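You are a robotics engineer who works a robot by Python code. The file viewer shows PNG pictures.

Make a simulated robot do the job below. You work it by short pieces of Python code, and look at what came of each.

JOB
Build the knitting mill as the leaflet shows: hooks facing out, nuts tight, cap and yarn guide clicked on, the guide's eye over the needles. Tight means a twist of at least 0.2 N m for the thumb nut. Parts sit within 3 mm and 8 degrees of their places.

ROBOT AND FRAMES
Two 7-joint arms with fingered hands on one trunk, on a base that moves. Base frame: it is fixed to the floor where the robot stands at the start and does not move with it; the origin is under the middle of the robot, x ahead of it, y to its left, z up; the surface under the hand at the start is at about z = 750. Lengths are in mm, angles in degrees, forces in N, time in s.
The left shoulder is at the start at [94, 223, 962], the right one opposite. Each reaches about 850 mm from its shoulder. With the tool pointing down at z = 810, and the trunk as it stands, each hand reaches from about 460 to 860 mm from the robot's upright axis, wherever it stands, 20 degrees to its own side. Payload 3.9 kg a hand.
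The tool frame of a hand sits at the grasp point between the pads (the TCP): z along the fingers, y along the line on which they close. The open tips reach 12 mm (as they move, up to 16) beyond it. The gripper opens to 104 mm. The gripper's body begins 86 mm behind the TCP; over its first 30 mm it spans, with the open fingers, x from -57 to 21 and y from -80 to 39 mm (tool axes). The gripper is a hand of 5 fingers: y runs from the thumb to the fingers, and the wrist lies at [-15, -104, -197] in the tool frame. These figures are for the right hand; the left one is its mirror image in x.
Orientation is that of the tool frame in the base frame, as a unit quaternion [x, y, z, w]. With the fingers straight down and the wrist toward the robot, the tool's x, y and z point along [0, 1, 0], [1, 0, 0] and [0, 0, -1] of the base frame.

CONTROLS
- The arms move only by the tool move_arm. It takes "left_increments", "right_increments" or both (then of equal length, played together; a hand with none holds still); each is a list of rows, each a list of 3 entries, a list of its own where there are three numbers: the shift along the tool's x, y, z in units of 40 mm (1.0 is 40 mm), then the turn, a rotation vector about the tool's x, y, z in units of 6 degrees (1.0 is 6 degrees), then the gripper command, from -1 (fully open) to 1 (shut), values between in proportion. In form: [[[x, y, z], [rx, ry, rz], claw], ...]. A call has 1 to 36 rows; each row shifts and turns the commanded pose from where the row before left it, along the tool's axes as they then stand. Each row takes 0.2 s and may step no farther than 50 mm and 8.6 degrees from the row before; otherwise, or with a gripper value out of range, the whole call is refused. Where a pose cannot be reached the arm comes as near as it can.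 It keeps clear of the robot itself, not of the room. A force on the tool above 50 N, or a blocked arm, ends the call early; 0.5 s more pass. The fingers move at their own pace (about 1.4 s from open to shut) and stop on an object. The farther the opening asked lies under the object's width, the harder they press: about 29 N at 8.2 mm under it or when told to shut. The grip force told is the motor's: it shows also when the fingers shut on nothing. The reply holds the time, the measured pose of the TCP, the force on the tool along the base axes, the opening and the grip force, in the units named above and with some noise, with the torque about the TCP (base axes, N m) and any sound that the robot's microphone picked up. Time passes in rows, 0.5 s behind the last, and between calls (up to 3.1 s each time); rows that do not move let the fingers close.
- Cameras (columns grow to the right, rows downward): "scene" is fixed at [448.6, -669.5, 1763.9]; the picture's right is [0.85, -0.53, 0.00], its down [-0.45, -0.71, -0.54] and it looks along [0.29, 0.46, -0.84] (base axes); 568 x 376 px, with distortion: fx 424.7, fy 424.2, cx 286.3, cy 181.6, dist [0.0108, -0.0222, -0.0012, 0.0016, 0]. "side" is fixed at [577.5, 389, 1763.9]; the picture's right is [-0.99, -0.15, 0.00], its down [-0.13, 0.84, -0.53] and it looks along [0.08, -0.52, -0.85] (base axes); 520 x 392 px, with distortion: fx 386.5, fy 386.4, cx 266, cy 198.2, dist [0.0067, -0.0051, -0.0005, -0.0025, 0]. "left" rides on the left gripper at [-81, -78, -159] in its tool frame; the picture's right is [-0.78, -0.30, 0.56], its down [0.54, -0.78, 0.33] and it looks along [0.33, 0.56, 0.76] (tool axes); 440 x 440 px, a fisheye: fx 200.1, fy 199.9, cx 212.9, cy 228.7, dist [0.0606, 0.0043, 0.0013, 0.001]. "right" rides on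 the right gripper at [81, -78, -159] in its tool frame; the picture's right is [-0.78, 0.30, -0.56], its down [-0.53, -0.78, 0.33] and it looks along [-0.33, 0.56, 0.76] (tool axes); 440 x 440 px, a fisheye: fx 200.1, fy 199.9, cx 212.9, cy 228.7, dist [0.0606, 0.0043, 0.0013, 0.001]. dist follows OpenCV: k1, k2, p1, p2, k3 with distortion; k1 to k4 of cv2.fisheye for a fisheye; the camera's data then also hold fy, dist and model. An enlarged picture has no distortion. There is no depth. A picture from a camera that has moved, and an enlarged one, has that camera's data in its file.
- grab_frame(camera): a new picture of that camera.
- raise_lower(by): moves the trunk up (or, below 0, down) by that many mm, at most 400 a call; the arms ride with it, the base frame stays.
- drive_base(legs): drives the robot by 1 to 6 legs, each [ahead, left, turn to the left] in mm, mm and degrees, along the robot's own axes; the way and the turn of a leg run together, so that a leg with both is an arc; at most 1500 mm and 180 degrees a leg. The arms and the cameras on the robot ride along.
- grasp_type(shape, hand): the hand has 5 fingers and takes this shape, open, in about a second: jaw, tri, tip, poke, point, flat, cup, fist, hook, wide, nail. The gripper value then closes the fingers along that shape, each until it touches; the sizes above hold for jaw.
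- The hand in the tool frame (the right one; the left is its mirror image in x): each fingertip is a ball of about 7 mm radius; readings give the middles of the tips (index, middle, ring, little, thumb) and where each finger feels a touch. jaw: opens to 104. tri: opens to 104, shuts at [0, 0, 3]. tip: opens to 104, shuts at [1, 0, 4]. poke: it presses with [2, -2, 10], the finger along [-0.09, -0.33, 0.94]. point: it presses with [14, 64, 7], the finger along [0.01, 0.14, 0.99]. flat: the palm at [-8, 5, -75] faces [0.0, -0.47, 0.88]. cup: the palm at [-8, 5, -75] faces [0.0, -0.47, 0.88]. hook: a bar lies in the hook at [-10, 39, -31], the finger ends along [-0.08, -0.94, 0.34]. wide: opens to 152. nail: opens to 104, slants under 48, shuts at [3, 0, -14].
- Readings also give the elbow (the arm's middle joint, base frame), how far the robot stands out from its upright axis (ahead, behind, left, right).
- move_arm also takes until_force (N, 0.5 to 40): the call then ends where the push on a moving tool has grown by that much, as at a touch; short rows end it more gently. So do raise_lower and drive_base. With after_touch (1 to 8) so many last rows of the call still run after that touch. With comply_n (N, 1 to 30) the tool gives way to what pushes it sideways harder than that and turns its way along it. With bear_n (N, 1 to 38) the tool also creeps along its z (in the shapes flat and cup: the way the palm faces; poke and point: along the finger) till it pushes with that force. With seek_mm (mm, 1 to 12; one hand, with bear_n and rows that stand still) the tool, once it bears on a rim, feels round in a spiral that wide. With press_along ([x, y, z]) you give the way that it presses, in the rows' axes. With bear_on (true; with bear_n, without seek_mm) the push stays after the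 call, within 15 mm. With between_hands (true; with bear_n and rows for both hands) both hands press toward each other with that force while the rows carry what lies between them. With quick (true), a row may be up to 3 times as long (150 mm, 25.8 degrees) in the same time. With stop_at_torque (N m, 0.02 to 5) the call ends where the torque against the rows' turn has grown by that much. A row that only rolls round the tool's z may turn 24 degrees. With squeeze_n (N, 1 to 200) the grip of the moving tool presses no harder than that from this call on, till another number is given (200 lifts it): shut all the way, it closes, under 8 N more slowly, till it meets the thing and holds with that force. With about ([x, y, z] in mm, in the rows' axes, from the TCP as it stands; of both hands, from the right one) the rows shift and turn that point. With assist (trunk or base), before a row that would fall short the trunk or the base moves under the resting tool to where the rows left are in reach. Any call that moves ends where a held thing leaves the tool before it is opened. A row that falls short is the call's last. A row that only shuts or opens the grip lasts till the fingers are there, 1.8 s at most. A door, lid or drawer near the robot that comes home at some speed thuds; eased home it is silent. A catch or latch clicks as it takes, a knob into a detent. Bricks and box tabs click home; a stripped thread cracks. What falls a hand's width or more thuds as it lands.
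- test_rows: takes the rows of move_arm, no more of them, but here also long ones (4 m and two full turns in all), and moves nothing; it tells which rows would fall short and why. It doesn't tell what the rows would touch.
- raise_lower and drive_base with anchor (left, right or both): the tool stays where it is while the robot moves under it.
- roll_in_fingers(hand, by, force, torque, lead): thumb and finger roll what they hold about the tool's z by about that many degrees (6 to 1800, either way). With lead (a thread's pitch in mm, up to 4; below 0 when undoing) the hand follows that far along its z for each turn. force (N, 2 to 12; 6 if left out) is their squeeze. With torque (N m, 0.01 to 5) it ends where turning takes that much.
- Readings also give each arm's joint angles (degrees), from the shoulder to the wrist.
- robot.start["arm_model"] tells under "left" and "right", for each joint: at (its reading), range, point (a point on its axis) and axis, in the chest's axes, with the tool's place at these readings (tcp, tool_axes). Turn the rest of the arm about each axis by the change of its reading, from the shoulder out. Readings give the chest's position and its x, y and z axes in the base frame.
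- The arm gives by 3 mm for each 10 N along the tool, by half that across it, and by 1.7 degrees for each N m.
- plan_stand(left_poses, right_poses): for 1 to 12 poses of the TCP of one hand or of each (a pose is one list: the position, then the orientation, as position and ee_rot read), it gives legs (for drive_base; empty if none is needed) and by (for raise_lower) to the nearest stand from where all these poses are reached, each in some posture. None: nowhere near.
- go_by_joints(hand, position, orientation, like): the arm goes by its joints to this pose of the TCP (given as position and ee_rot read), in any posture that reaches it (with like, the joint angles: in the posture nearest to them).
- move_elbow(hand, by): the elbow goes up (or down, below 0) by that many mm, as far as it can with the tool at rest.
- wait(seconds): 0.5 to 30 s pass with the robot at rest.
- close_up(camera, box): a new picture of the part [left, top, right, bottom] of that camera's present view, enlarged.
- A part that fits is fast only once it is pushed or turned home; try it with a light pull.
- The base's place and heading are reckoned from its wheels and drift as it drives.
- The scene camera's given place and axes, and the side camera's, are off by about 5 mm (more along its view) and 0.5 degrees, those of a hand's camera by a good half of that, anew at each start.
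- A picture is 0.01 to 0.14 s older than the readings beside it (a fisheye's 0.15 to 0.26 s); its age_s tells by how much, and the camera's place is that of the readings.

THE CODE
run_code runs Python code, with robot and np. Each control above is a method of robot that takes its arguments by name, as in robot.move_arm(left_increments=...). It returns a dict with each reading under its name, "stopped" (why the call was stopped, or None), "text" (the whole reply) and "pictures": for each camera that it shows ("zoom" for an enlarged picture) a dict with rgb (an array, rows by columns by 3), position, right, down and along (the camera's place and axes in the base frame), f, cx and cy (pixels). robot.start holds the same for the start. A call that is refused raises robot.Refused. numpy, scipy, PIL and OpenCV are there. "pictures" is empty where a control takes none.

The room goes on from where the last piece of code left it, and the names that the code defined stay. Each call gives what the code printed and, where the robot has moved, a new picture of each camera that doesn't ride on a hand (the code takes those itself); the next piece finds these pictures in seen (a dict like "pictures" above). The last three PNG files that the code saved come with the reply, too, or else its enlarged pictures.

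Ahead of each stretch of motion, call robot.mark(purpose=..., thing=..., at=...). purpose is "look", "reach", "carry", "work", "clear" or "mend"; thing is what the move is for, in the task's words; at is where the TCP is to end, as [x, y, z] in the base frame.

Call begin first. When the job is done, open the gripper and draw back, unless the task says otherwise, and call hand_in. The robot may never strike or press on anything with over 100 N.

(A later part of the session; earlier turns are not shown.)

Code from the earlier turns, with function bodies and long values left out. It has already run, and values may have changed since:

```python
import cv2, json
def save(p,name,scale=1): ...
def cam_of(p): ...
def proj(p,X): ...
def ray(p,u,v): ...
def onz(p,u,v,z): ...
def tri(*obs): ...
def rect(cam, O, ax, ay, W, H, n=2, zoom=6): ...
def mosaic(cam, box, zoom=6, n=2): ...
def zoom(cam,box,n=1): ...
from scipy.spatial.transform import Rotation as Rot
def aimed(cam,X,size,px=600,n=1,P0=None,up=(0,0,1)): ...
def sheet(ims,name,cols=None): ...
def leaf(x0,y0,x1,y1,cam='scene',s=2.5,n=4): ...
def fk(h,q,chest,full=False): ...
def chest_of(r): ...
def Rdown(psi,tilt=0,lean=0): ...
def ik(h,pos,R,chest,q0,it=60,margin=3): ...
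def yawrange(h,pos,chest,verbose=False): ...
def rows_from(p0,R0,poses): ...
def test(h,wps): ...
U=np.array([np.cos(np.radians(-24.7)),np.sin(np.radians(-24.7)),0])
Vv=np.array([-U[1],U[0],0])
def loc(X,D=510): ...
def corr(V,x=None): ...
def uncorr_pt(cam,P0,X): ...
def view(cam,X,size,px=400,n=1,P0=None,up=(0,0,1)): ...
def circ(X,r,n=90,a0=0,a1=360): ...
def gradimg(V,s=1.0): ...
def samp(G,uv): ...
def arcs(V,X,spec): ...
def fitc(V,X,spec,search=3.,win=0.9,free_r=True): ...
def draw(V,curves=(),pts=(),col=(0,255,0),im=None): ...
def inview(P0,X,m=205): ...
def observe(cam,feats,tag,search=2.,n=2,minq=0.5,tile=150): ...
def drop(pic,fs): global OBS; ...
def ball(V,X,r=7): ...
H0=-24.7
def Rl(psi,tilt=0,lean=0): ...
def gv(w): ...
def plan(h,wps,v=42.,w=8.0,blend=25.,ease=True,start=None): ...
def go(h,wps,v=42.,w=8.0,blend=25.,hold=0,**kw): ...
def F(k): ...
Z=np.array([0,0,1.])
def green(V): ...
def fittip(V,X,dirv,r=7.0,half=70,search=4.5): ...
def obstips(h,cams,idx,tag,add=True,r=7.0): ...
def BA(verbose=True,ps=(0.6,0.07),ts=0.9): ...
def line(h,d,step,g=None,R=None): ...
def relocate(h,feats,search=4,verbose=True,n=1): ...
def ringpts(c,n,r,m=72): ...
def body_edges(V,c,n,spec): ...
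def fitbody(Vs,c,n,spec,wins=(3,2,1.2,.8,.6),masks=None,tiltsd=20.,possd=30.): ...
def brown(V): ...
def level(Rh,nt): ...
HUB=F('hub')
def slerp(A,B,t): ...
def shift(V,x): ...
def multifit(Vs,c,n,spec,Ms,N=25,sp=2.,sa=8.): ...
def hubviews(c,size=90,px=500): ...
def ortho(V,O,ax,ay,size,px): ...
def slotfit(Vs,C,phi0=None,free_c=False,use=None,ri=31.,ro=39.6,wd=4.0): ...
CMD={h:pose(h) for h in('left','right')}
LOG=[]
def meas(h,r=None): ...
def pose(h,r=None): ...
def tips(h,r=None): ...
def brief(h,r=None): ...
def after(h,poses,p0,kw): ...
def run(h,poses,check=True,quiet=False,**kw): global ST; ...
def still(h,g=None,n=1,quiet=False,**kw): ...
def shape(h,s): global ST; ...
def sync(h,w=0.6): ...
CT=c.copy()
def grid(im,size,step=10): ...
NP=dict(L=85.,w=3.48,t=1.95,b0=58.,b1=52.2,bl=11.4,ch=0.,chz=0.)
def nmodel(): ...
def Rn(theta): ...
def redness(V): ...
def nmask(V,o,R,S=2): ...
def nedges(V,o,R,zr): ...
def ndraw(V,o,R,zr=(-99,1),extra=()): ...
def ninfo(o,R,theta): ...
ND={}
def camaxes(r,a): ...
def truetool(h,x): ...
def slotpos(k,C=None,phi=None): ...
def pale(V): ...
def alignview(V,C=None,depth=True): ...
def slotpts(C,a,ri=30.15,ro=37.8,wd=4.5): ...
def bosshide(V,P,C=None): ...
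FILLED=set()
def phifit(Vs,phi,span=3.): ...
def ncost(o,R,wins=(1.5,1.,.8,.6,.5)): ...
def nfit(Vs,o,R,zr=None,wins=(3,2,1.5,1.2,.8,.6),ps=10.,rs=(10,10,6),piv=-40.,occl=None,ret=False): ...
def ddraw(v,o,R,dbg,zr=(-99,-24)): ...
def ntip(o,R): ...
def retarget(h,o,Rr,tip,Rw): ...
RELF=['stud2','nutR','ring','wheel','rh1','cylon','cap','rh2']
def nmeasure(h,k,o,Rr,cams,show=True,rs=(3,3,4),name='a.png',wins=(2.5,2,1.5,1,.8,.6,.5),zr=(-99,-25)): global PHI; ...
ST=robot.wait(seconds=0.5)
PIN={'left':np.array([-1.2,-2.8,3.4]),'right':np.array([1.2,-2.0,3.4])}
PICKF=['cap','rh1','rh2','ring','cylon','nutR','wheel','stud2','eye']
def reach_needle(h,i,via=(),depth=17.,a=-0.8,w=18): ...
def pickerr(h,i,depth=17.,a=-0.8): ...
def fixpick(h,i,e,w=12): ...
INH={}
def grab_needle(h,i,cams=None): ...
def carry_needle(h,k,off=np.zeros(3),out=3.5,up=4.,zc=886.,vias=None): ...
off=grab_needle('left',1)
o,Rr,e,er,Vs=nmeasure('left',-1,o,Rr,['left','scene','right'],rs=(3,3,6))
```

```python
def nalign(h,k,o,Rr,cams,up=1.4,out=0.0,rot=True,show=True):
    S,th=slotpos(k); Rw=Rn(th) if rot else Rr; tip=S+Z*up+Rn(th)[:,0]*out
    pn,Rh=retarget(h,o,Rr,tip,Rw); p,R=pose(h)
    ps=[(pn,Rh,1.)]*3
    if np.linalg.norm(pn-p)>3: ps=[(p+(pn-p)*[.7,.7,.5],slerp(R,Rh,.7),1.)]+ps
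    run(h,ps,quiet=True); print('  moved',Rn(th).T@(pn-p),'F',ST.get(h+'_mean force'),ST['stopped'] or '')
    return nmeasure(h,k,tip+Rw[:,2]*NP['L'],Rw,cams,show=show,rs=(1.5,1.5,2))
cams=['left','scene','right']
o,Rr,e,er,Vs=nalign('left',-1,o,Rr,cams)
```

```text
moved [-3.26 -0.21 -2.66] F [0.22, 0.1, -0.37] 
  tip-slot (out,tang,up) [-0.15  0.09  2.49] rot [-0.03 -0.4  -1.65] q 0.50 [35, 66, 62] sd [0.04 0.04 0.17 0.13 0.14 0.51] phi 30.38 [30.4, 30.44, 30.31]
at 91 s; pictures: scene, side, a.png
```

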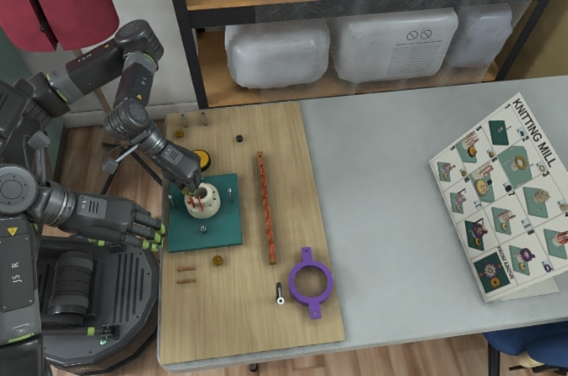

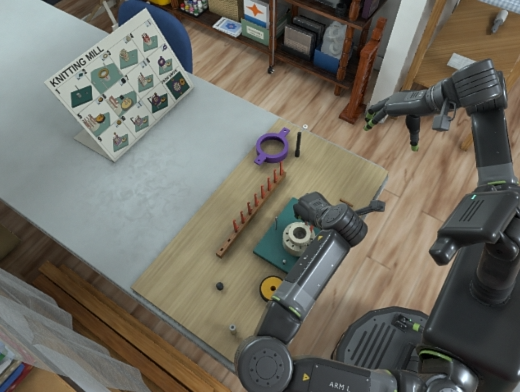

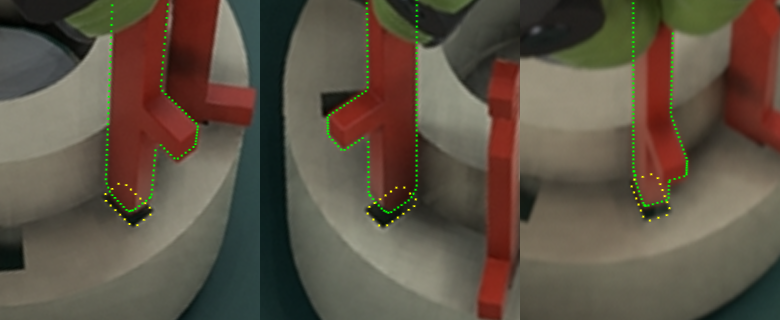

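```python
def nenter(h,k,o,Rr,e,er,cams,depth=9.,force=2.5):
    S,th=slotpos(k); p,R=pose(h); p0=meas(h)[0]
    R2=Rot.from_rotvec(-Z*np.radians(np.clip(er[2]*.6,-2,2))).as_matrix()@R
    lat=Rn(th)@np.array([-e[0]*.7,-e[1]*.7,0]); tipv=ntip(o,Rr)-p; lat=lat+tipv-R2@R.T@tipv
    D=e[2]+depth; n=int(np.ceil(D/2.)); ps=[(p+lat-Z*D*(j+1)/n,R2,1.) for j in range(n)]
    run(h,ps,until_force=force,quiet=True); stopped=ST['stopped']; dz=(CMD[h][0]-p)[2]
    print('  enter dz %.1f'%dz,'F',ST[h+'_wrist_force'],stopped or '')
    if stopped: still(h,None,1,quiet=True)
    return nmeasure(h,k,S+Z*(NP['L']+max(e[2]+dz,-depth)),Rn(th),cams,rs=(1.5,1.5,2),wins=(3,2.5,2,1.5,1,.8,.6,.5))
o,Rr,e,er,Vs=nenter('left',-1,o,Rr,e,er,cams)
```

```text
enter dz -11.5 F [0.5, 0.0, 0.6] 
  align right [-0.08 -0.02 -0.13] 0.23
  tip-slot (out,tang,up) [-0.53  0.4  -8.47] rot [-0.42 -0.19  2.09] q 0.52 [46, 43, 41] sd [0.06 0.05 0.18 0.18 0.21 0.53] phi 30.41 [30.38, 30.47, 30.37]
at 93 s; pictures: scene, side, a.png
```

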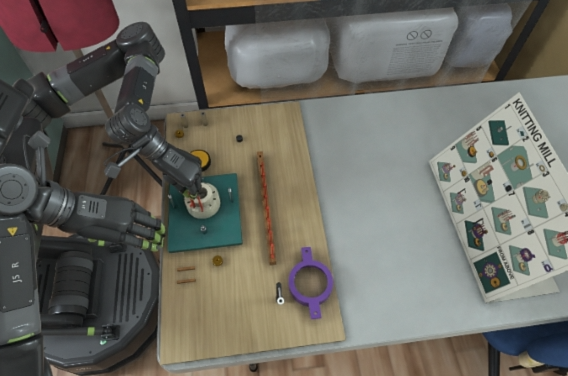

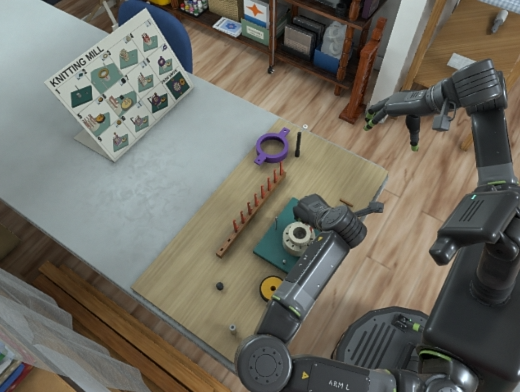

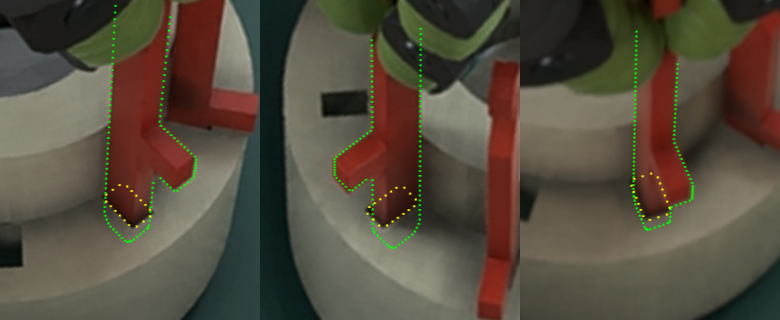

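```python
def release(h,k):
    p,R=pose(h); robot.mark(purpose='clear',thing='needle',at=(p+Z*25).tolist())
    run(h,[(p,R,gv(8)),(p+Z*1.5,R,gv(9))],quiet=True,check=False); FILLED.add(k)
def seated(ks,name='b.png',cams=('scene','side')):
    Vs=[view(cm,CT+Z*3,130,520,2) for cm in cams]; ims=[v['rgb'] for v in Vs]; out=[]
    for k in ks:
        S,th=slotpos(k); o=S+Z*57.7
        try:
            o1,R1,inf=nfit(Vs,o,Rn(th),zr=[(-57,1)]*len(Vs),rs=(1,1,2),ps=1.5,piv=-58,occl=lambda V,P:bosshide(V,P),wins=(2,1.5,1,.8,.6))
            out.append('k%d dz %.1f q%.2f'%(k,o1[2]-o[2],inf['q']))
        except Exception as ex_: out.append('k%d ?'%k)
        ims=[draw(v,[nedges(v,o,Rn(th),(-20,1))[0][::3]],im=im) for v,im in zip(Vs,ims)]
    print('  seated:',out); sheet(ims,name)
release('left',-1)
CMD['left']=(CMD['left'][0]+[0,1.5,0],CMD['left'][1])
e,pt_=reach_needle('left',2)
seated([0,-1])
```

```text
left t 97.2 p [738.9 -93.6 832.4] psi 0.0 z [0.3 0. ] F [0.4, 0.0, -0.2] [0.06, -0.04, -0.35] T [-0.03, 0.01, 0.01] w 16.7 gf 0.1 []
   meas-cmd [-0.6  -1.86  1.18] [ 0.03 -0.25  0.05] rows 11
reloc ['cap', 'rh1'] [ 0.75  0.7   0.02  0.16 -0.08  0.02] at TCP [0.95 1.2  0.3 ] res 0.0 cam in tool [ -83.04  -78.69 -160.38] [0.34 0.56 0.76]
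  pinch error (hook,thick,up) [-1.   -0.28  0.55] needle seen off [ 0.02 -0.61 -0.13] q 0.72 true-cmd [0.13 1.02 0.57] elbow [600.4, 264.0, 1002.7]
  seated: ['k0 dz -0.2 q0.52', 'k-1 dz -0.3 q0.63']
at 97 s; pictures: scene, side, a.png, b.png
```

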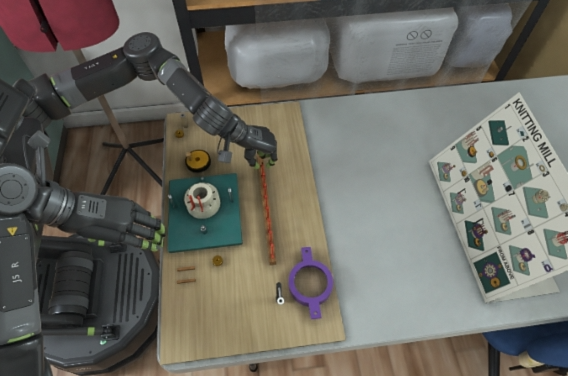

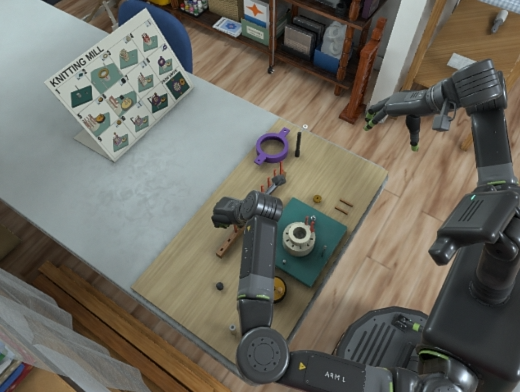

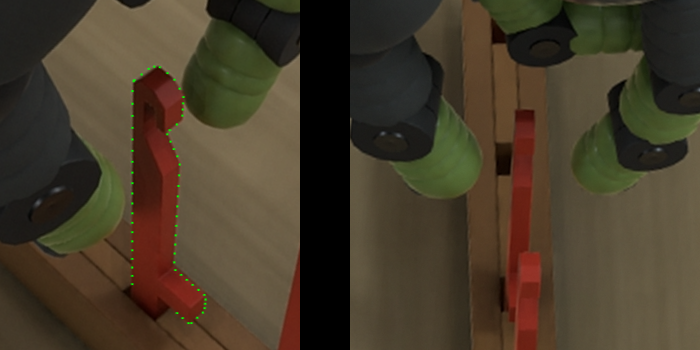

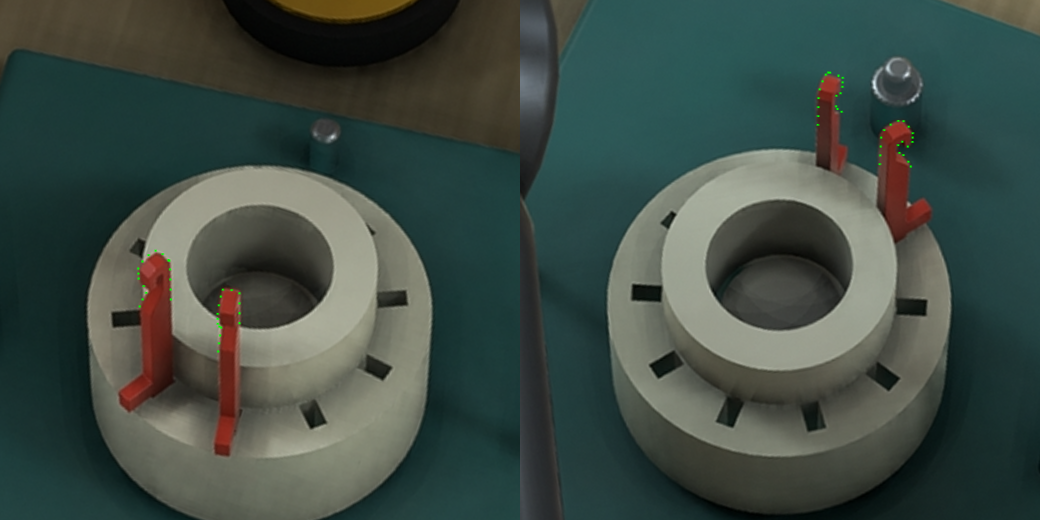

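```python
off=grab_needle('left',2)
o,Rr=carry_needle('left',-2,off*0.4)
o,Rr,e,er,Vs=nmeasure('left',-2,o,Rr,cams,rs=(3,3,6),name='b.png')
```

```text
left t 99.3 p [738.7 -93.7 832.4] psi 0.0 z [0.3 0. ] F [-0.2, -0.2, -0.2] [0.24, -0.02, -0.19] T [-0.01, 0.01, -0.02] w 0.1 gf 8.0 ['left_touch: [[-0.8, -1.8, 3.4], -, -, -, [-1.0, -5.8, 2.8]]']
   meas-cmd [-0.8  -1.96  1.18] [ 0.03 -0.25  0.05] rows 2
  in rack top [732.18 -92.51 846.88] tip [735.   -91.21 761.24] rot(about hook,thick,up) [ 1.23  1.68 -8.49] q 0.39 [33, 47, 18]
  in hand top [ -3.75  -6.58 -15.95] tip [-1.78 -4.74 69.71] [-1.6, 2.2, 4.1] [-0.4, -11.2, 2.8]
left t 102.6 p [522.5 -86.9 892.9] psi -62.3 z [-1.6  1.1] F [-0.4, 0.1, 0.1] [0.17, -0.16, 0.07] T [-0.01, -0.02, -0.04] w 0.1 gf 8.0 ['left_touch: [[-2.0, -1.7, 3.5], -, -, -, [-2.1, -5.8, 3.5]]']
   meas-cmd [-0.3   1.18  1.08] [-0.06  0.25 -0.12] rows 16
  elbow [603.4, 296.1, 998.8] [114.1, 29.3, -73.2, 108.7, 91.3, -72.8, 20.8]
  tip-slot (out,tang,up) [4.55 0.26 4.35] rot [-0.76 -1.88  2.89] q 0.59 [71, 57, 71] sd [0.04 0.04 0.13 0.13 0.15 0.48] phi 30.41 [30.35, 30.5, 30.42]
at 103 s; pictures: scene, side, b.png
```

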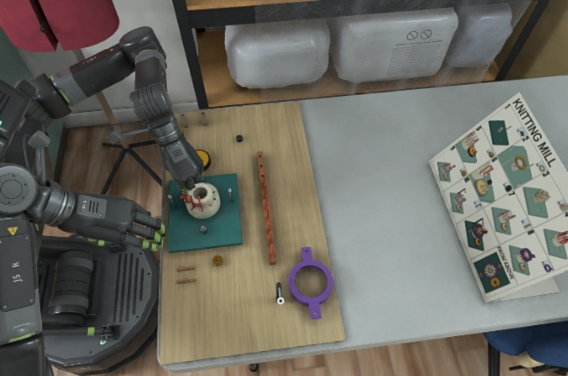

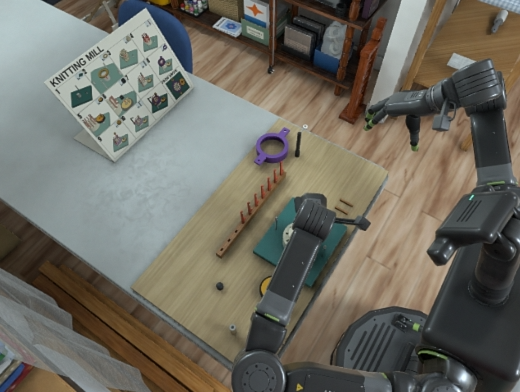

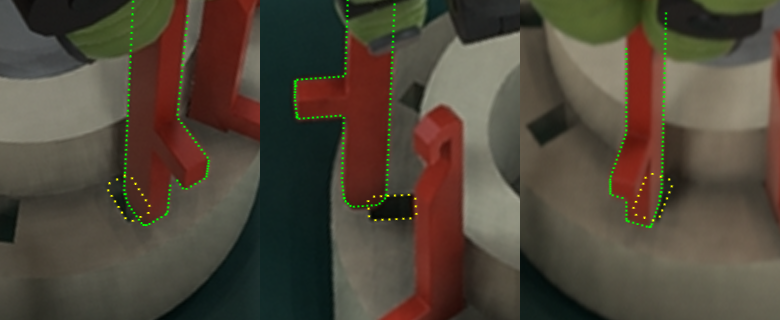

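```python
def ninsert(h,k,o,Rr,cams,tries=3):
    up=1.3
    for t in range(tries):
        o,Rr,e,er,Vs=nalign(h,k,o,Rr,cams,up=up,out=-0.1,rot=(t==0))
        if e[2]<-1.0 or (abs(e[1])<0.36 and abs(e[0]+0.2)<1.0 and abs(er[2])<3.5): break
        up=max(0.7,min(1.0,e[2]-0.3))
    else:
        print('  not aligned'); return o,Rr,e,er,False
    o,Rr,e,er,Vs=nenter(h,k,o,Rr,e,er,cams)
    return o,Rr,e,er,e[2]<-6.5
o,Rr,e,er,ok=ninsert('left',-2,o,Rr,cams); print(ok)
```

```text
moved [-2.11 -0.99 -2.85] F [-0.19, 0.31, -0.44] 
  tip-slot (out,tang,up) [-0.25  1.08  0.11] rot [0.1  0.15 0.32] q 0.48 [62, 60, 55] sd [0.04 0.04 0.12 0.15 0.16 0.49] phi 30.43 [30.4, 30.58, 30.31]
  moved [ 0.15 -1.08  0.59] F [-0.22, 0.18, -0.16] 
  tip-slot (out,tang,up) [0.25 0.74 1.51] rot [-0.11  0.35 -0.63] q 0.46 [66, 73, 53] sd [0.04 0.05 0.14 0.15 0.13 0.47] phi 30.42 [30.39, 30.5, 30.37]
  moved [-0.35 -0.74 -0.51] F [0.02, 0.38, -0.12] 
  tip-slot (out,tang,up) [-0.69 -0.12  0.66] rot [-0.24  0.67 -0.52] q 0.44 [57, 72, 57] sd [0.04 0.05 0.14 0.16 0.13 0.53] phi 30.43 [30.39, 30.48, 30.43]
  enter dz -9.7 F [1.8, -0.4, -0.2] 
  align right [-0.03  0.07 -0.1 ] 0.25
  tip-slot (out,tang,up) [-0.77 -0.36 -8.65] rot [ 0.55  0.24 -0.35] q 0.43 [47, 47, 41] sd [0.05 0.08 0.15 0.26 0.23 0.55] phi 30.45 [30.4, 30.48, 30.48]
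True
at 107 s; pictures: scene, side, a.png
```

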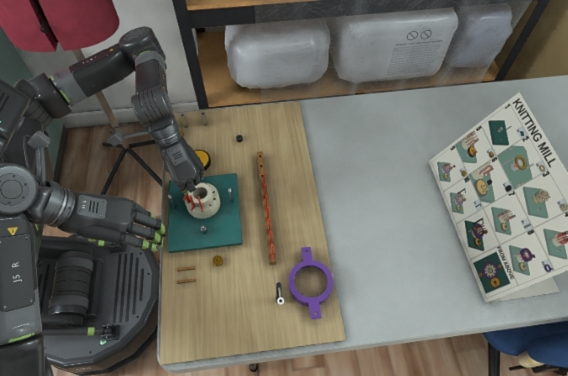

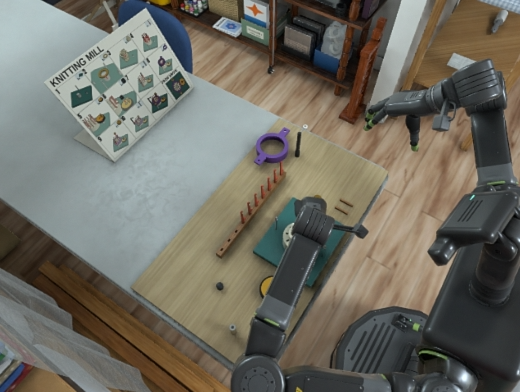

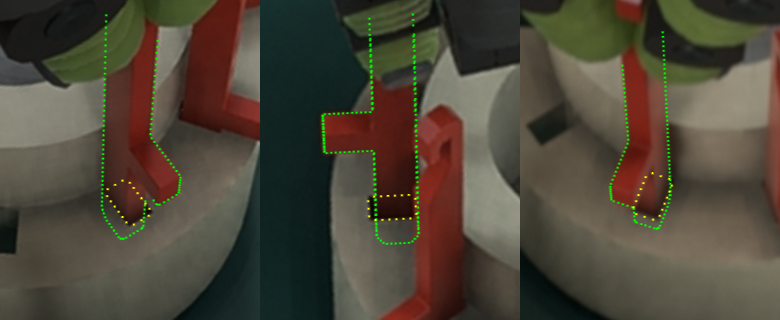

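```python
release('left',-2)
e,pt_=reach_needle('left',3,a=-0.5)
seated([0,-1,-2])
```

```text
left t 111.2 p [ 725.6 -124.4  830.9] psi -0.1 z [0.3 0.2] F [0.4, -0.6, 0.7] [-0.05, 0.08, 0.14] T [0.04, 0.03, 0.0] w 16.0 gf 0.0 []
   meas-cmd [ 0.44 -1.6  -0.39] [ 0.19 -0.29 -0.05] rows 14
reloc ['cap', 'rh1', 'ring'] [ 0.71  0.3  -0.38 -0.03 -0.07  0.03] at TCP [ 0.9   0.27 -0.27] res 0.6 cam in tool [ -82.29  -77.69 -161.91] [0.34 0.56 0.76]
  pinch error (hook,thick,up) [-0.68  1.86  1.85] needle seen off [-0.14 -0.2  -0.13] q 0.68 true-cmd [ 1.98 -0.19  1.84] elbow [597.5, 235.6, 1006.0]
  seated: ['k0 dz -0.2 q0.47', 'k-1 dz -0.4 q0.60', 'k-2 dz -0.4 q0.49']
at 111 s; pictures: scene, side, a.png, b.png
```

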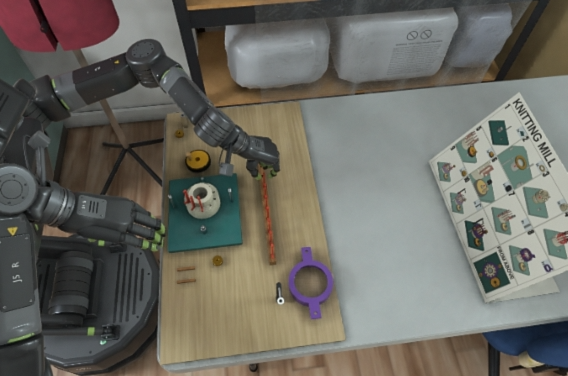

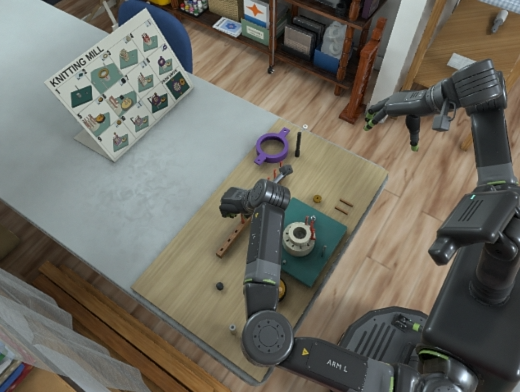

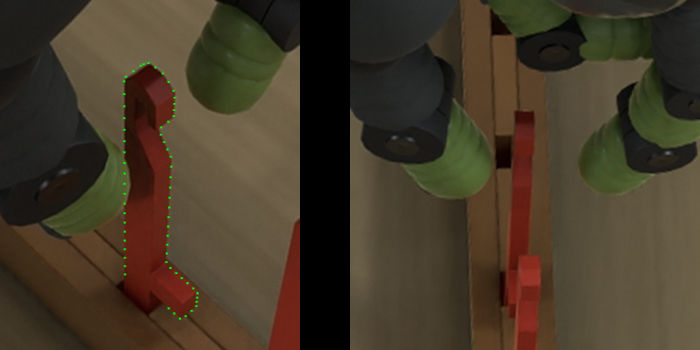

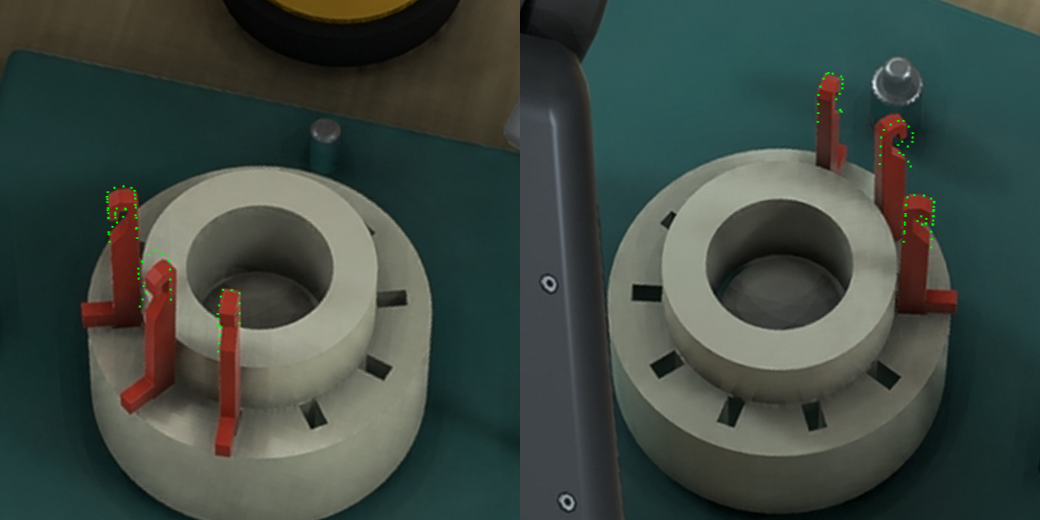

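```python
def nudge(h,i,e,thr=1.3):
    if np.abs(e).max()>thr:
        p,R=pose(h); run(h,[(p-ND[i][1]@e,R,gv(13))],quiet=True)
def release(h,k):
    p,R=pose(h); robot.mark(purpose='clear',thing='needle',at=(p+Z*25).tolist())
    run(h,[(p+Z*0.5,R,gv(7)),(p+Z*2.5,R,gv(8))],quiet=True,check=False); FILLED.add(k)
nudge('left',3,e)
off=grab_needle('left',3)
o,Rr=carry_needle('left',-3,off*0.4)
o,Rr,e,er,Vs=nmeasure('left',-3,o,Rr,cams,rs=(3,3,6),name='b.png')
```

```text
left t 113.4 p [ 722.9 -125.1  830. ] psi -0.1 z [0.3 0.2] F [-0.2, -0.4, 1.4] [-0.19, -0.27, 0.65] T [-0.02, 0.04, -0.02] w 10.1 gf 7.9 ['left_touch: [[-1.0, 2.6, 2.7], -, -, -, [-1.3, -1.7, 2.1]]']
   meas-cmd [-0.26 -2.48  0.53] [ 0.19 -0.29 -0.05] rows 2
  in rack top [ 723.56 -124.53  846.1 ] tip [ 719.57 -122.1   760.53] rot(about hook,thick,up) [-3.11  0.3  -2.16] q 0.47 [46, 35, 41]
  in hand top [ -1.55  -0.54 -16.21] tip [-1.44 -5.5  69.35] [-2.2, 7.0, 1.8] [-1.0, -8.1, 1.1]
left t 117.7 p [526.1 -62.9 891.2] psi -104.7 z [-2.  -2.6] F [-0.1, 0.7, 0.2] [0.03, 0.36, -0.51] T [0.03, -0.03, -0.01] w 9.8 gf 7.9 ['left_touch: [[-1.2, 2.1, 2.3], -, -, -, [-0.7, -1.9, 2.1]]']
   meas-cmd [-1.95 -0.21 -0.36] [-0.05 -0.15  0.03] rows 21
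  elbow [603.6, 291.5, 954.1] [103.6, 28.7, -63.1, 97.4, 112.7, -81.6, -32.7]
  tip-slot (out,tang,up) [4.43 1.67 4.63] rot [-0.48  0.46 -0.63] q 0.41 [63, 20, 58] sd [0.05 0.07 0.15 0.25 0.19 0.7 ] phi 30.85 [30.86, 30.81, 30.95]
at 118 s; pictures: scene, side, b.png
```

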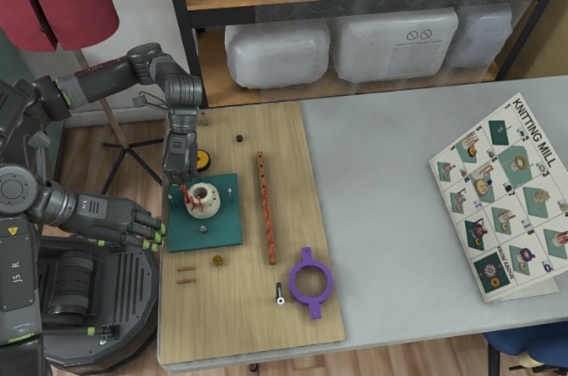

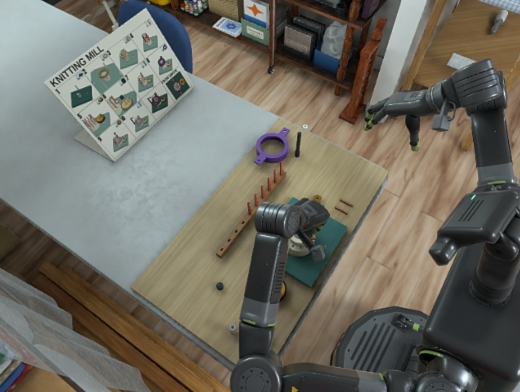

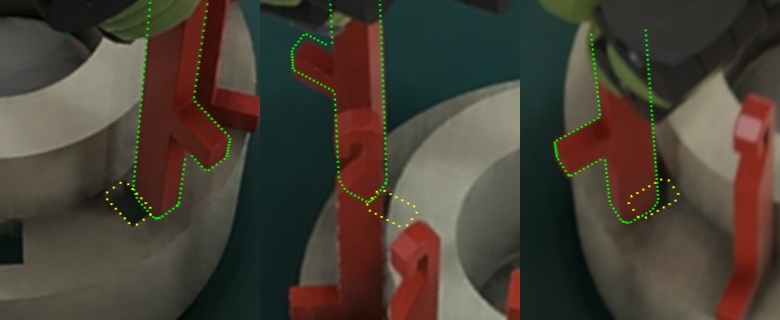

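```python
o,Rr,e,er,ok=ninsert('left',-3,o,Rr,cams); print(ok)
```

```text
moved [-5.07 -2.28 -3.35] F [0.19, 0.11, 0.77] 
  tip-slot (out,tang,up) [-0.46  1.87  0.79] rot [ 1.67 -1.05 -1.33] q 0.50 [63, 25, 72] sd [0.04 0.05 0.14 0.21 0.16 0.58] phi 30.77 [30.79, 30.75, 30.78]
  moved [ 0.36 -1.87 -0.09] F [-0.05, -0.1, 0.79] 
  tip-slot (out,tang,up) [-0.47  1.78  0.76] rot [ 2.96 -1.03 -1.4 ] q 0.51 [67, 26, 70] sd [0.04 0.05 0.13 0.2  0.15 0.58] phi 30.74 [30.75, 30.74, 30.74]
  moved [ 0.37 -1.78 -0.06] F [0.29, -0.17, -0.22] 
  tip-slot (out,tang,up) [-0.53  1.72  0.77] rot [ 4.4  -0.75 -2.72] q 0.50 [69, 22, 69] sd [0.04 0.05 0.13 0.2  0.16 0.57] phi 30.75 [30.75, 30.74, 30.76]
  not aligned
False
at 120 s; pictures: scene, side, a.png
```

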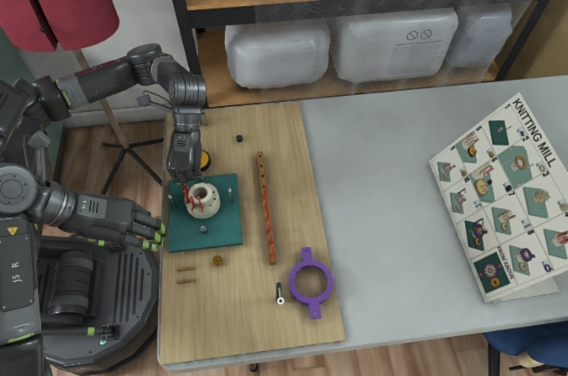

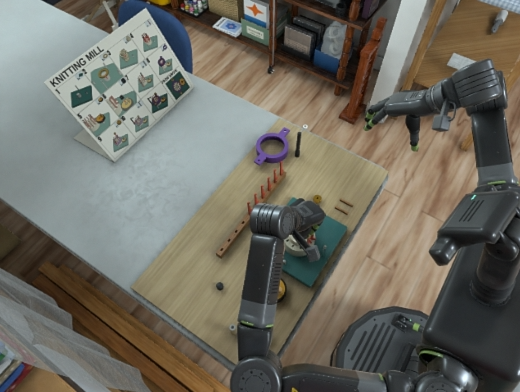

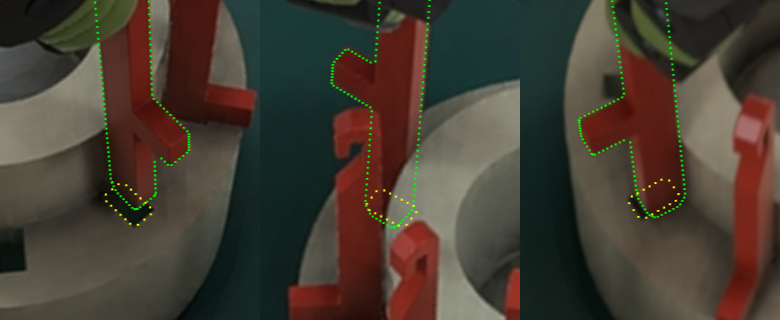

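```python
robot.mark(purpose='mend',thing='needle',at=(pose('left')[0]-Z*9).tolist())
p,R=pose('left'); run('left',[(p+Z*2.5,R,1.)]*3,quiet=True)
o,Rr,e,er,Vs=nmeasure('left',-3,o+Z*2.2,Rr,cams,rs=(3,3,3),name='b.png')
def ninsert(h,k,o,Rr,cams,tries=3,er=None):
    up=2.3; rot=True
    for t in range(tries):
        o,Rr,e,er,Vs=nalign(h,k,o,Rr,cams,up=up,out=-0.1,rot=rot)
        if e[2]<-1.0 or (abs(e[1])<0.36 and abs(e[0]+0.2)<1.0 and abs(er[2])<3.5 and abs(er[0])<2): break
        up=1.9; rot=max(abs(er[0]),abs(er[1]))>1.6 or abs(er[2])>2.5
    else:
        print('  not aligned'); return o,Rr,e,er,False
    o,Rr,e,er,Vs=nenter(h,k,o,Rr,e,er,cams,depth=8.5)
    return o,Rr,e,er,e[2]<-6
```

```text
tip-slot (out,tang,up) [-0.66 -0.28  3.41] rot [ 2.43  0.23 -3.65] q 0.48 [68, 25, 64] sd [0.04 0.06 0.13 0.21 0.17 0.6 ] phi 30.72 [30.73, 30.74, 30.66]
at 121 s; pictures: scene, side, b.png
```

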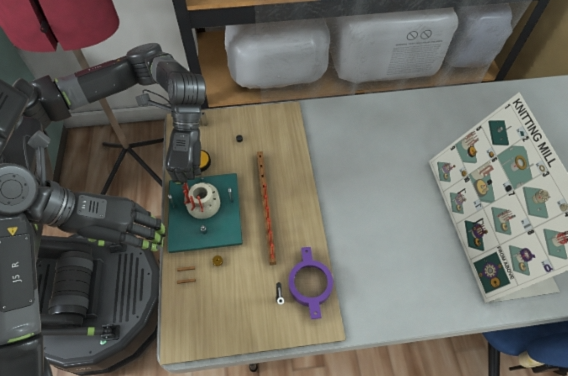

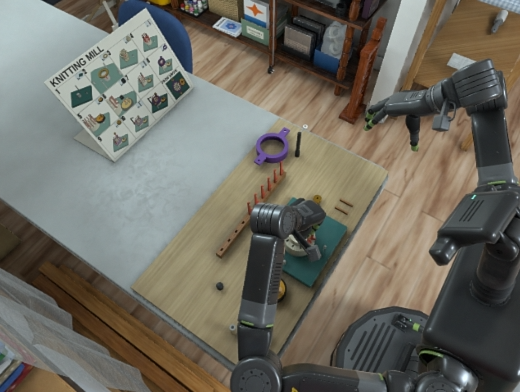

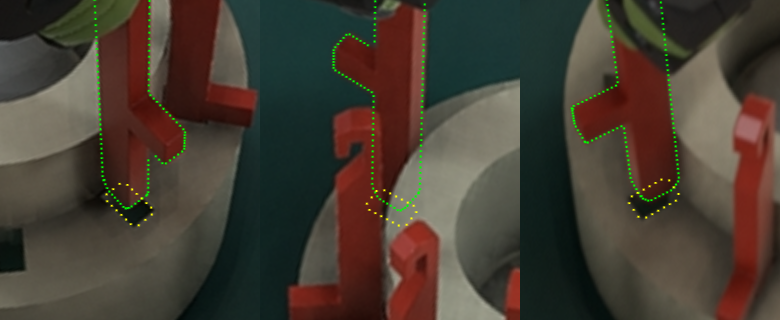

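```python
robot.mark(purpose='carry',thing='needle',at=(pose('left')[0]-Z*12).tolist())
o,Rr,e,er,ok=ninsert('left',-3,o,Rr,cams); print(ok)
```

```text
moved [ 0.46  3.15 -1.  ] F [-0.01, -0.06, 0.21] 
  align left [-0.4  -0.23 -0.28] 0.46
  tip-slot (out,tang,up) [ 0.54 -0.36  2.17] rot [ 0.35 -0.54  3.28] q 0.53 [75, 24, 71] sd [0.04 0.05 0.12 0.19 0.15 0.55] phi 30.71 [30.7, 30.74, 30.7]
  moved [-0.02  0.87 -0.25] F [-0.37, -0.14, -0.14] 
  tip-slot (out,tang,up) [-0.85 -0.37  1.89] rot [-0.41  0.41 -0.14] q 0.52 [74, 25, 69] sd [0.04 0.06 0.12 0.22 0.15 0.54] phi 30.77 [30.81, 30.74, 30.67]
  moved [0.75 0.37 0.01] F [0.08, 0.21, -0.08] 
  tip-slot (out,tang,up) [-0.84  0.14  1.7 ] rot [-0.35  0.35 -0.02] q 0.51 [73, 26, 63] sd [0.04 0.06 0.13 0.22 0.15 0.55] phi 30.77 [30.83, 30.73, 30.69]
  enter dz -10.2 F [-0.1, -0.5, 0.5] 
  tip-slot (out,tang,up) [-0.57 -0.03 -7.7 ] rot [ 0.12  0.59 -0.02] q 0.39 [49, 2, 49] sd [0.07 0.07 0.16 0.36 0.26 0.67] phi 30.78 [30.84, 30.74, 30.66]
True
at 125 s; pictures: scene, side, a.png
```

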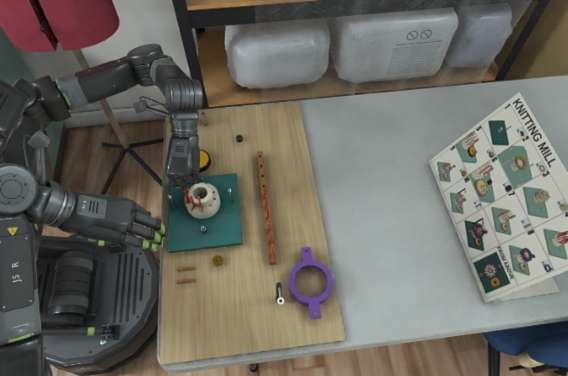

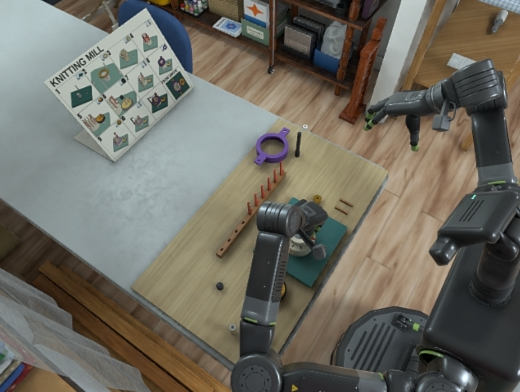

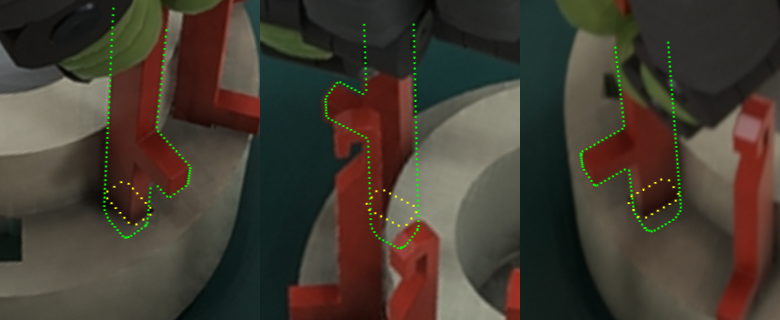

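```python
release('left',-3)
e,pt_=reach_needle('left',4,a=-0.5)
seated([0,-1,-2,-3])
```

```text
left t 129.5 p [ 709. -153.  832.] psi -0.1 z [0.3 0.2] F [0.3, 0.5, 0.3] [-0.06, -0.13, -0.54] T [-0.05, -0.01, 0.0] w 18.6 gf 0.0 []
   meas-cmd [-1.92  0.56  0.73] [ 0.19 -0.29 -0.05] rows 18
reloc ['cap', 'rh1', 'ring'] [ 1.62  1.02  0.67  0.09 -0.26  0.11] at TCP [2.24 1.49 1.24] res 0.6 cam in tool [ -83.18  -81.19 -159.63] [0.34 0.56 0.76]
  pinch error (hook,thick,up) [-1.35 -0.51  1.12] needle seen off [-0.32 -0.1  -0.22] q 0.71 true-cmd [0.07 1.43 1.17] elbow [591.8, 207.4, 996.9]
  seated: ['k0 dz -0.1 q0.49', 'k-1 dz -0.4 q0.61', 'k-2 dz -0.4 q0.49', 'k-3 dz -1.0 q0.04']
at 130 s; pictures: scene, side, a.png, b.png
```

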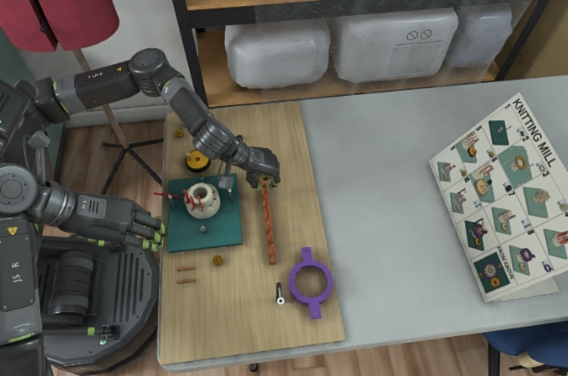

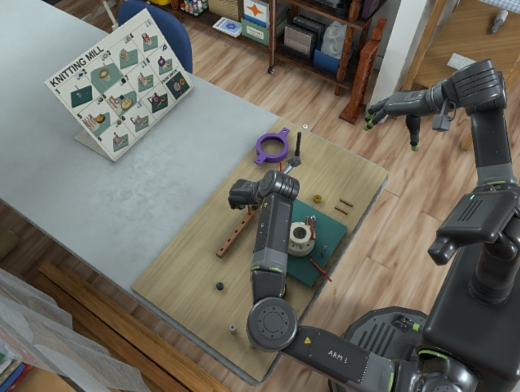

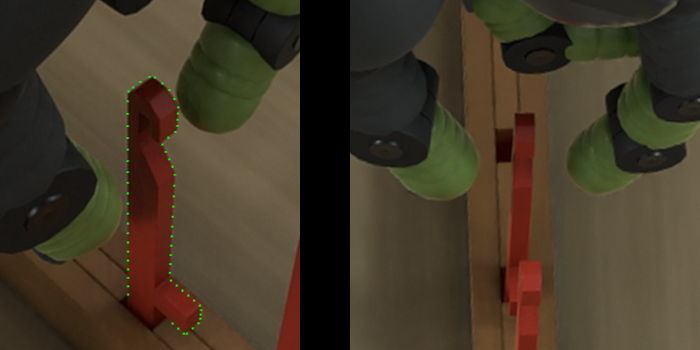

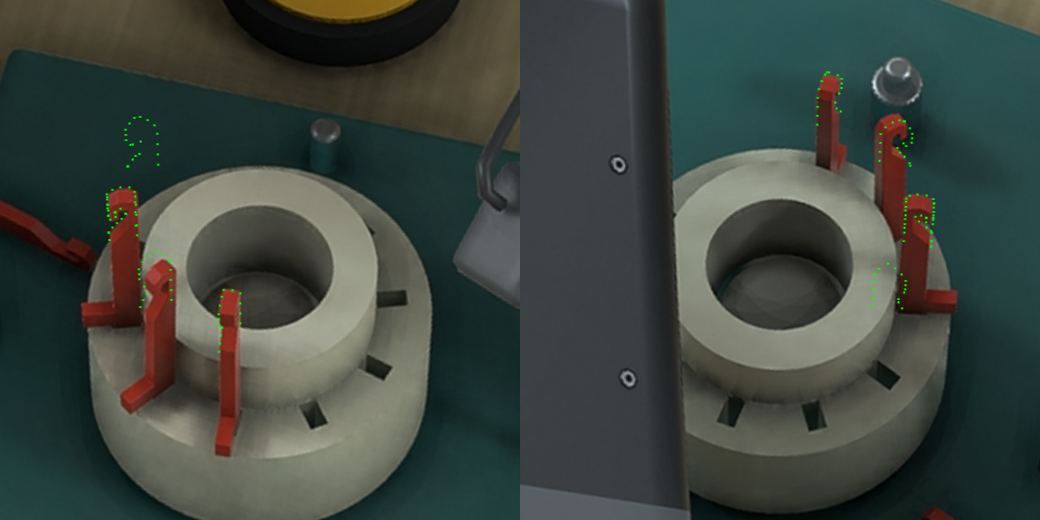

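```python
FILLED.discard(-3)
X,e_=tri((seen['scene'],162,195),(seen['side'],320,272)); print(X,e_,loc(X))
xr,dr=relocate('right',['stud2','nutR','ring','rh1','cylon'],search=2.5)
Vs=[view('scene',X,170,600,2),view('side',X,170,600,2),shift(view('right',X,170,600,2),xr)]
sheet(Vs,'a.png')
```

```text
[483.77  -0.84 785.32] [9.28, 9.28] [407.89  42.37 785.32]
reloc ['stud2', 'nutR', 'ring', 'rh1', 'cylon'] [ 1.47 -0.65 -0.92 -0.04  0.12 -0.  ] at TCP [ 1.13 -0.76 -0.92] res 0.6 cam in tool [  80.91  -78.33 -159.93] [-0.33  0.56  0.76]
at 130 s; pictures: a.png
```

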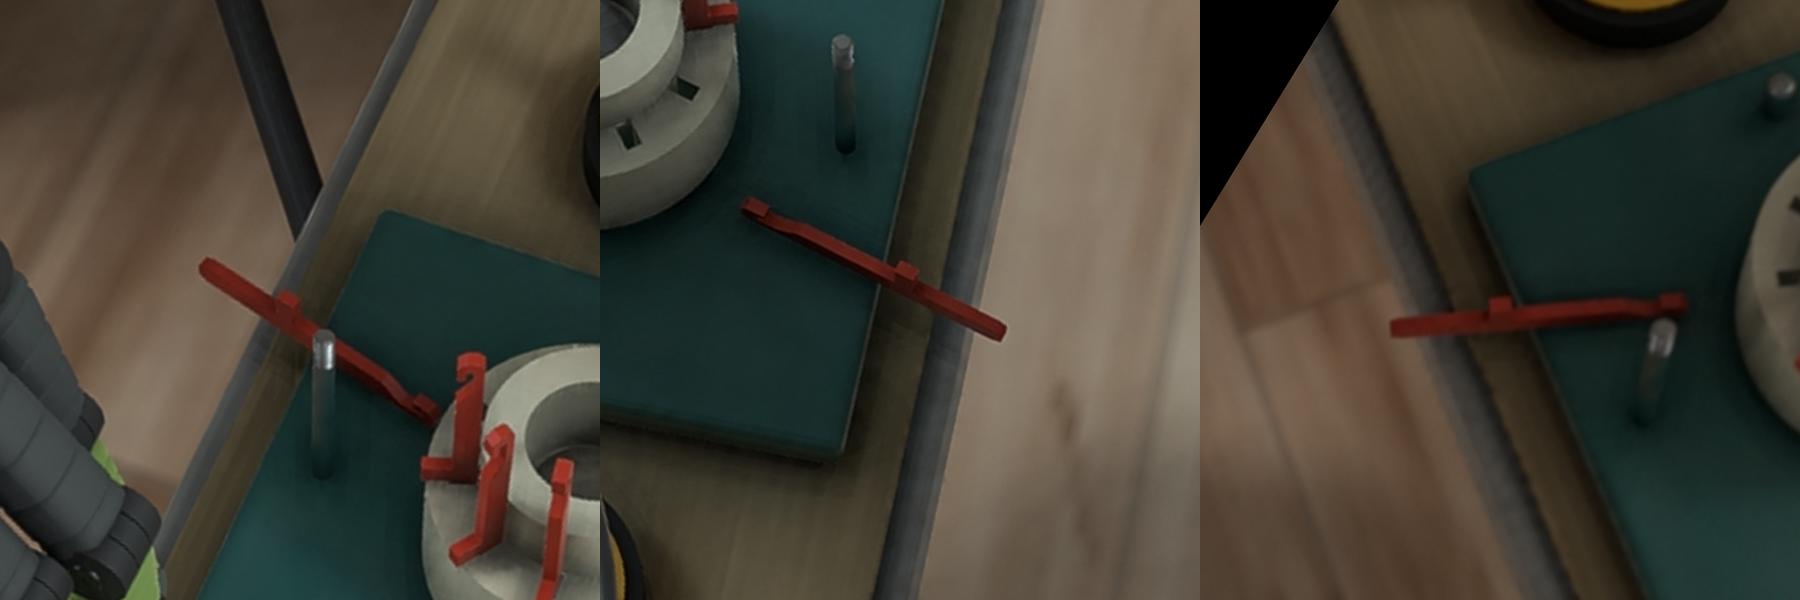

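```python
A_,e1=tri((Vs[0],434,420),(Vs[1],145,203),(Vs[2],487,305)); B_,e2=tri((Vs[0],203,265),(Vs[1],403,332),(Vs[2],192,327)); print(A_,e1,B_,e2)
nz=(A_-B_)/np.linalg.norm(A_-B_); hk=Z-nz*nz[2]; hk/=np.linalg.norm(hk); Rf=np.stack([hk,np.cross(nz,hk),nz],1)
of,Rf,inf=nfit(Vs,A_,Rf,rs=(5,5,15),wins=(3,2.5,2,1.5,1,.8,.6)); print(of,ntip(of,Rf),inf['q'],inf['n']); print(Rf)
def loc(X): d=np.array(X)-HUB; return np.array([d@U+510,d@Vv,X[2]])
def wl(u,v,z): X=HUB+(u-510)*U+v*Vv; X[2]=z; return X
print(loc(of),loc(ntip(of,Rf)),'heading',np.degrees(np.arctan2(Rf[1,2],Rf[0,2]))-H0)
sheet([ndraw(v,of,Rf)[130:480] for v in Vs],'a.png')
hd=np.degrees(np.arctan2(Rf[1,2],Rf[0,2]))-H0
RA=Rl(hd+90); gA=of-Rf[:,2]*71-RA@PIN['right']
sync('right',1.0); p,R=pose('right')
ps=plan('right',[(gA+Z*110,RA,gv(20)),(gA,RA,gv(20))]); print(len(ps),robot.test_rows(right_increments=rows_from(p,R,ps))['text'])
```

```text
[519.67 -41.28 782.37] [0.64, 0.23, 0.43] [457.32  14.53 782.94] [0.4, 0.04, 0.43]
[521.45 -41.96 782.51] [457.21  14.77 781.96] 0.3739772660221439 [69, 83, 53]
[[ 0.   -0.66  0.75]
 [ 0.01 -0.75 -0.66]
 [ 1.    0.01  0.01]]
[460.02  25.79 782.51] [377.96  50.49 781.96] heading -16.749809566235623
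13 every row is in reach
right fingertips at the last pose, as now bent (base frame): [[503.0, 54.0, 782.0], [516.0, 43.0, 781.0], [529.0, 32.0, 785.0], [539.0, 21.0, 804.0], [430.0, -38.0, 783.0]]
at 130 s; pictures: scene, side, a.png
```

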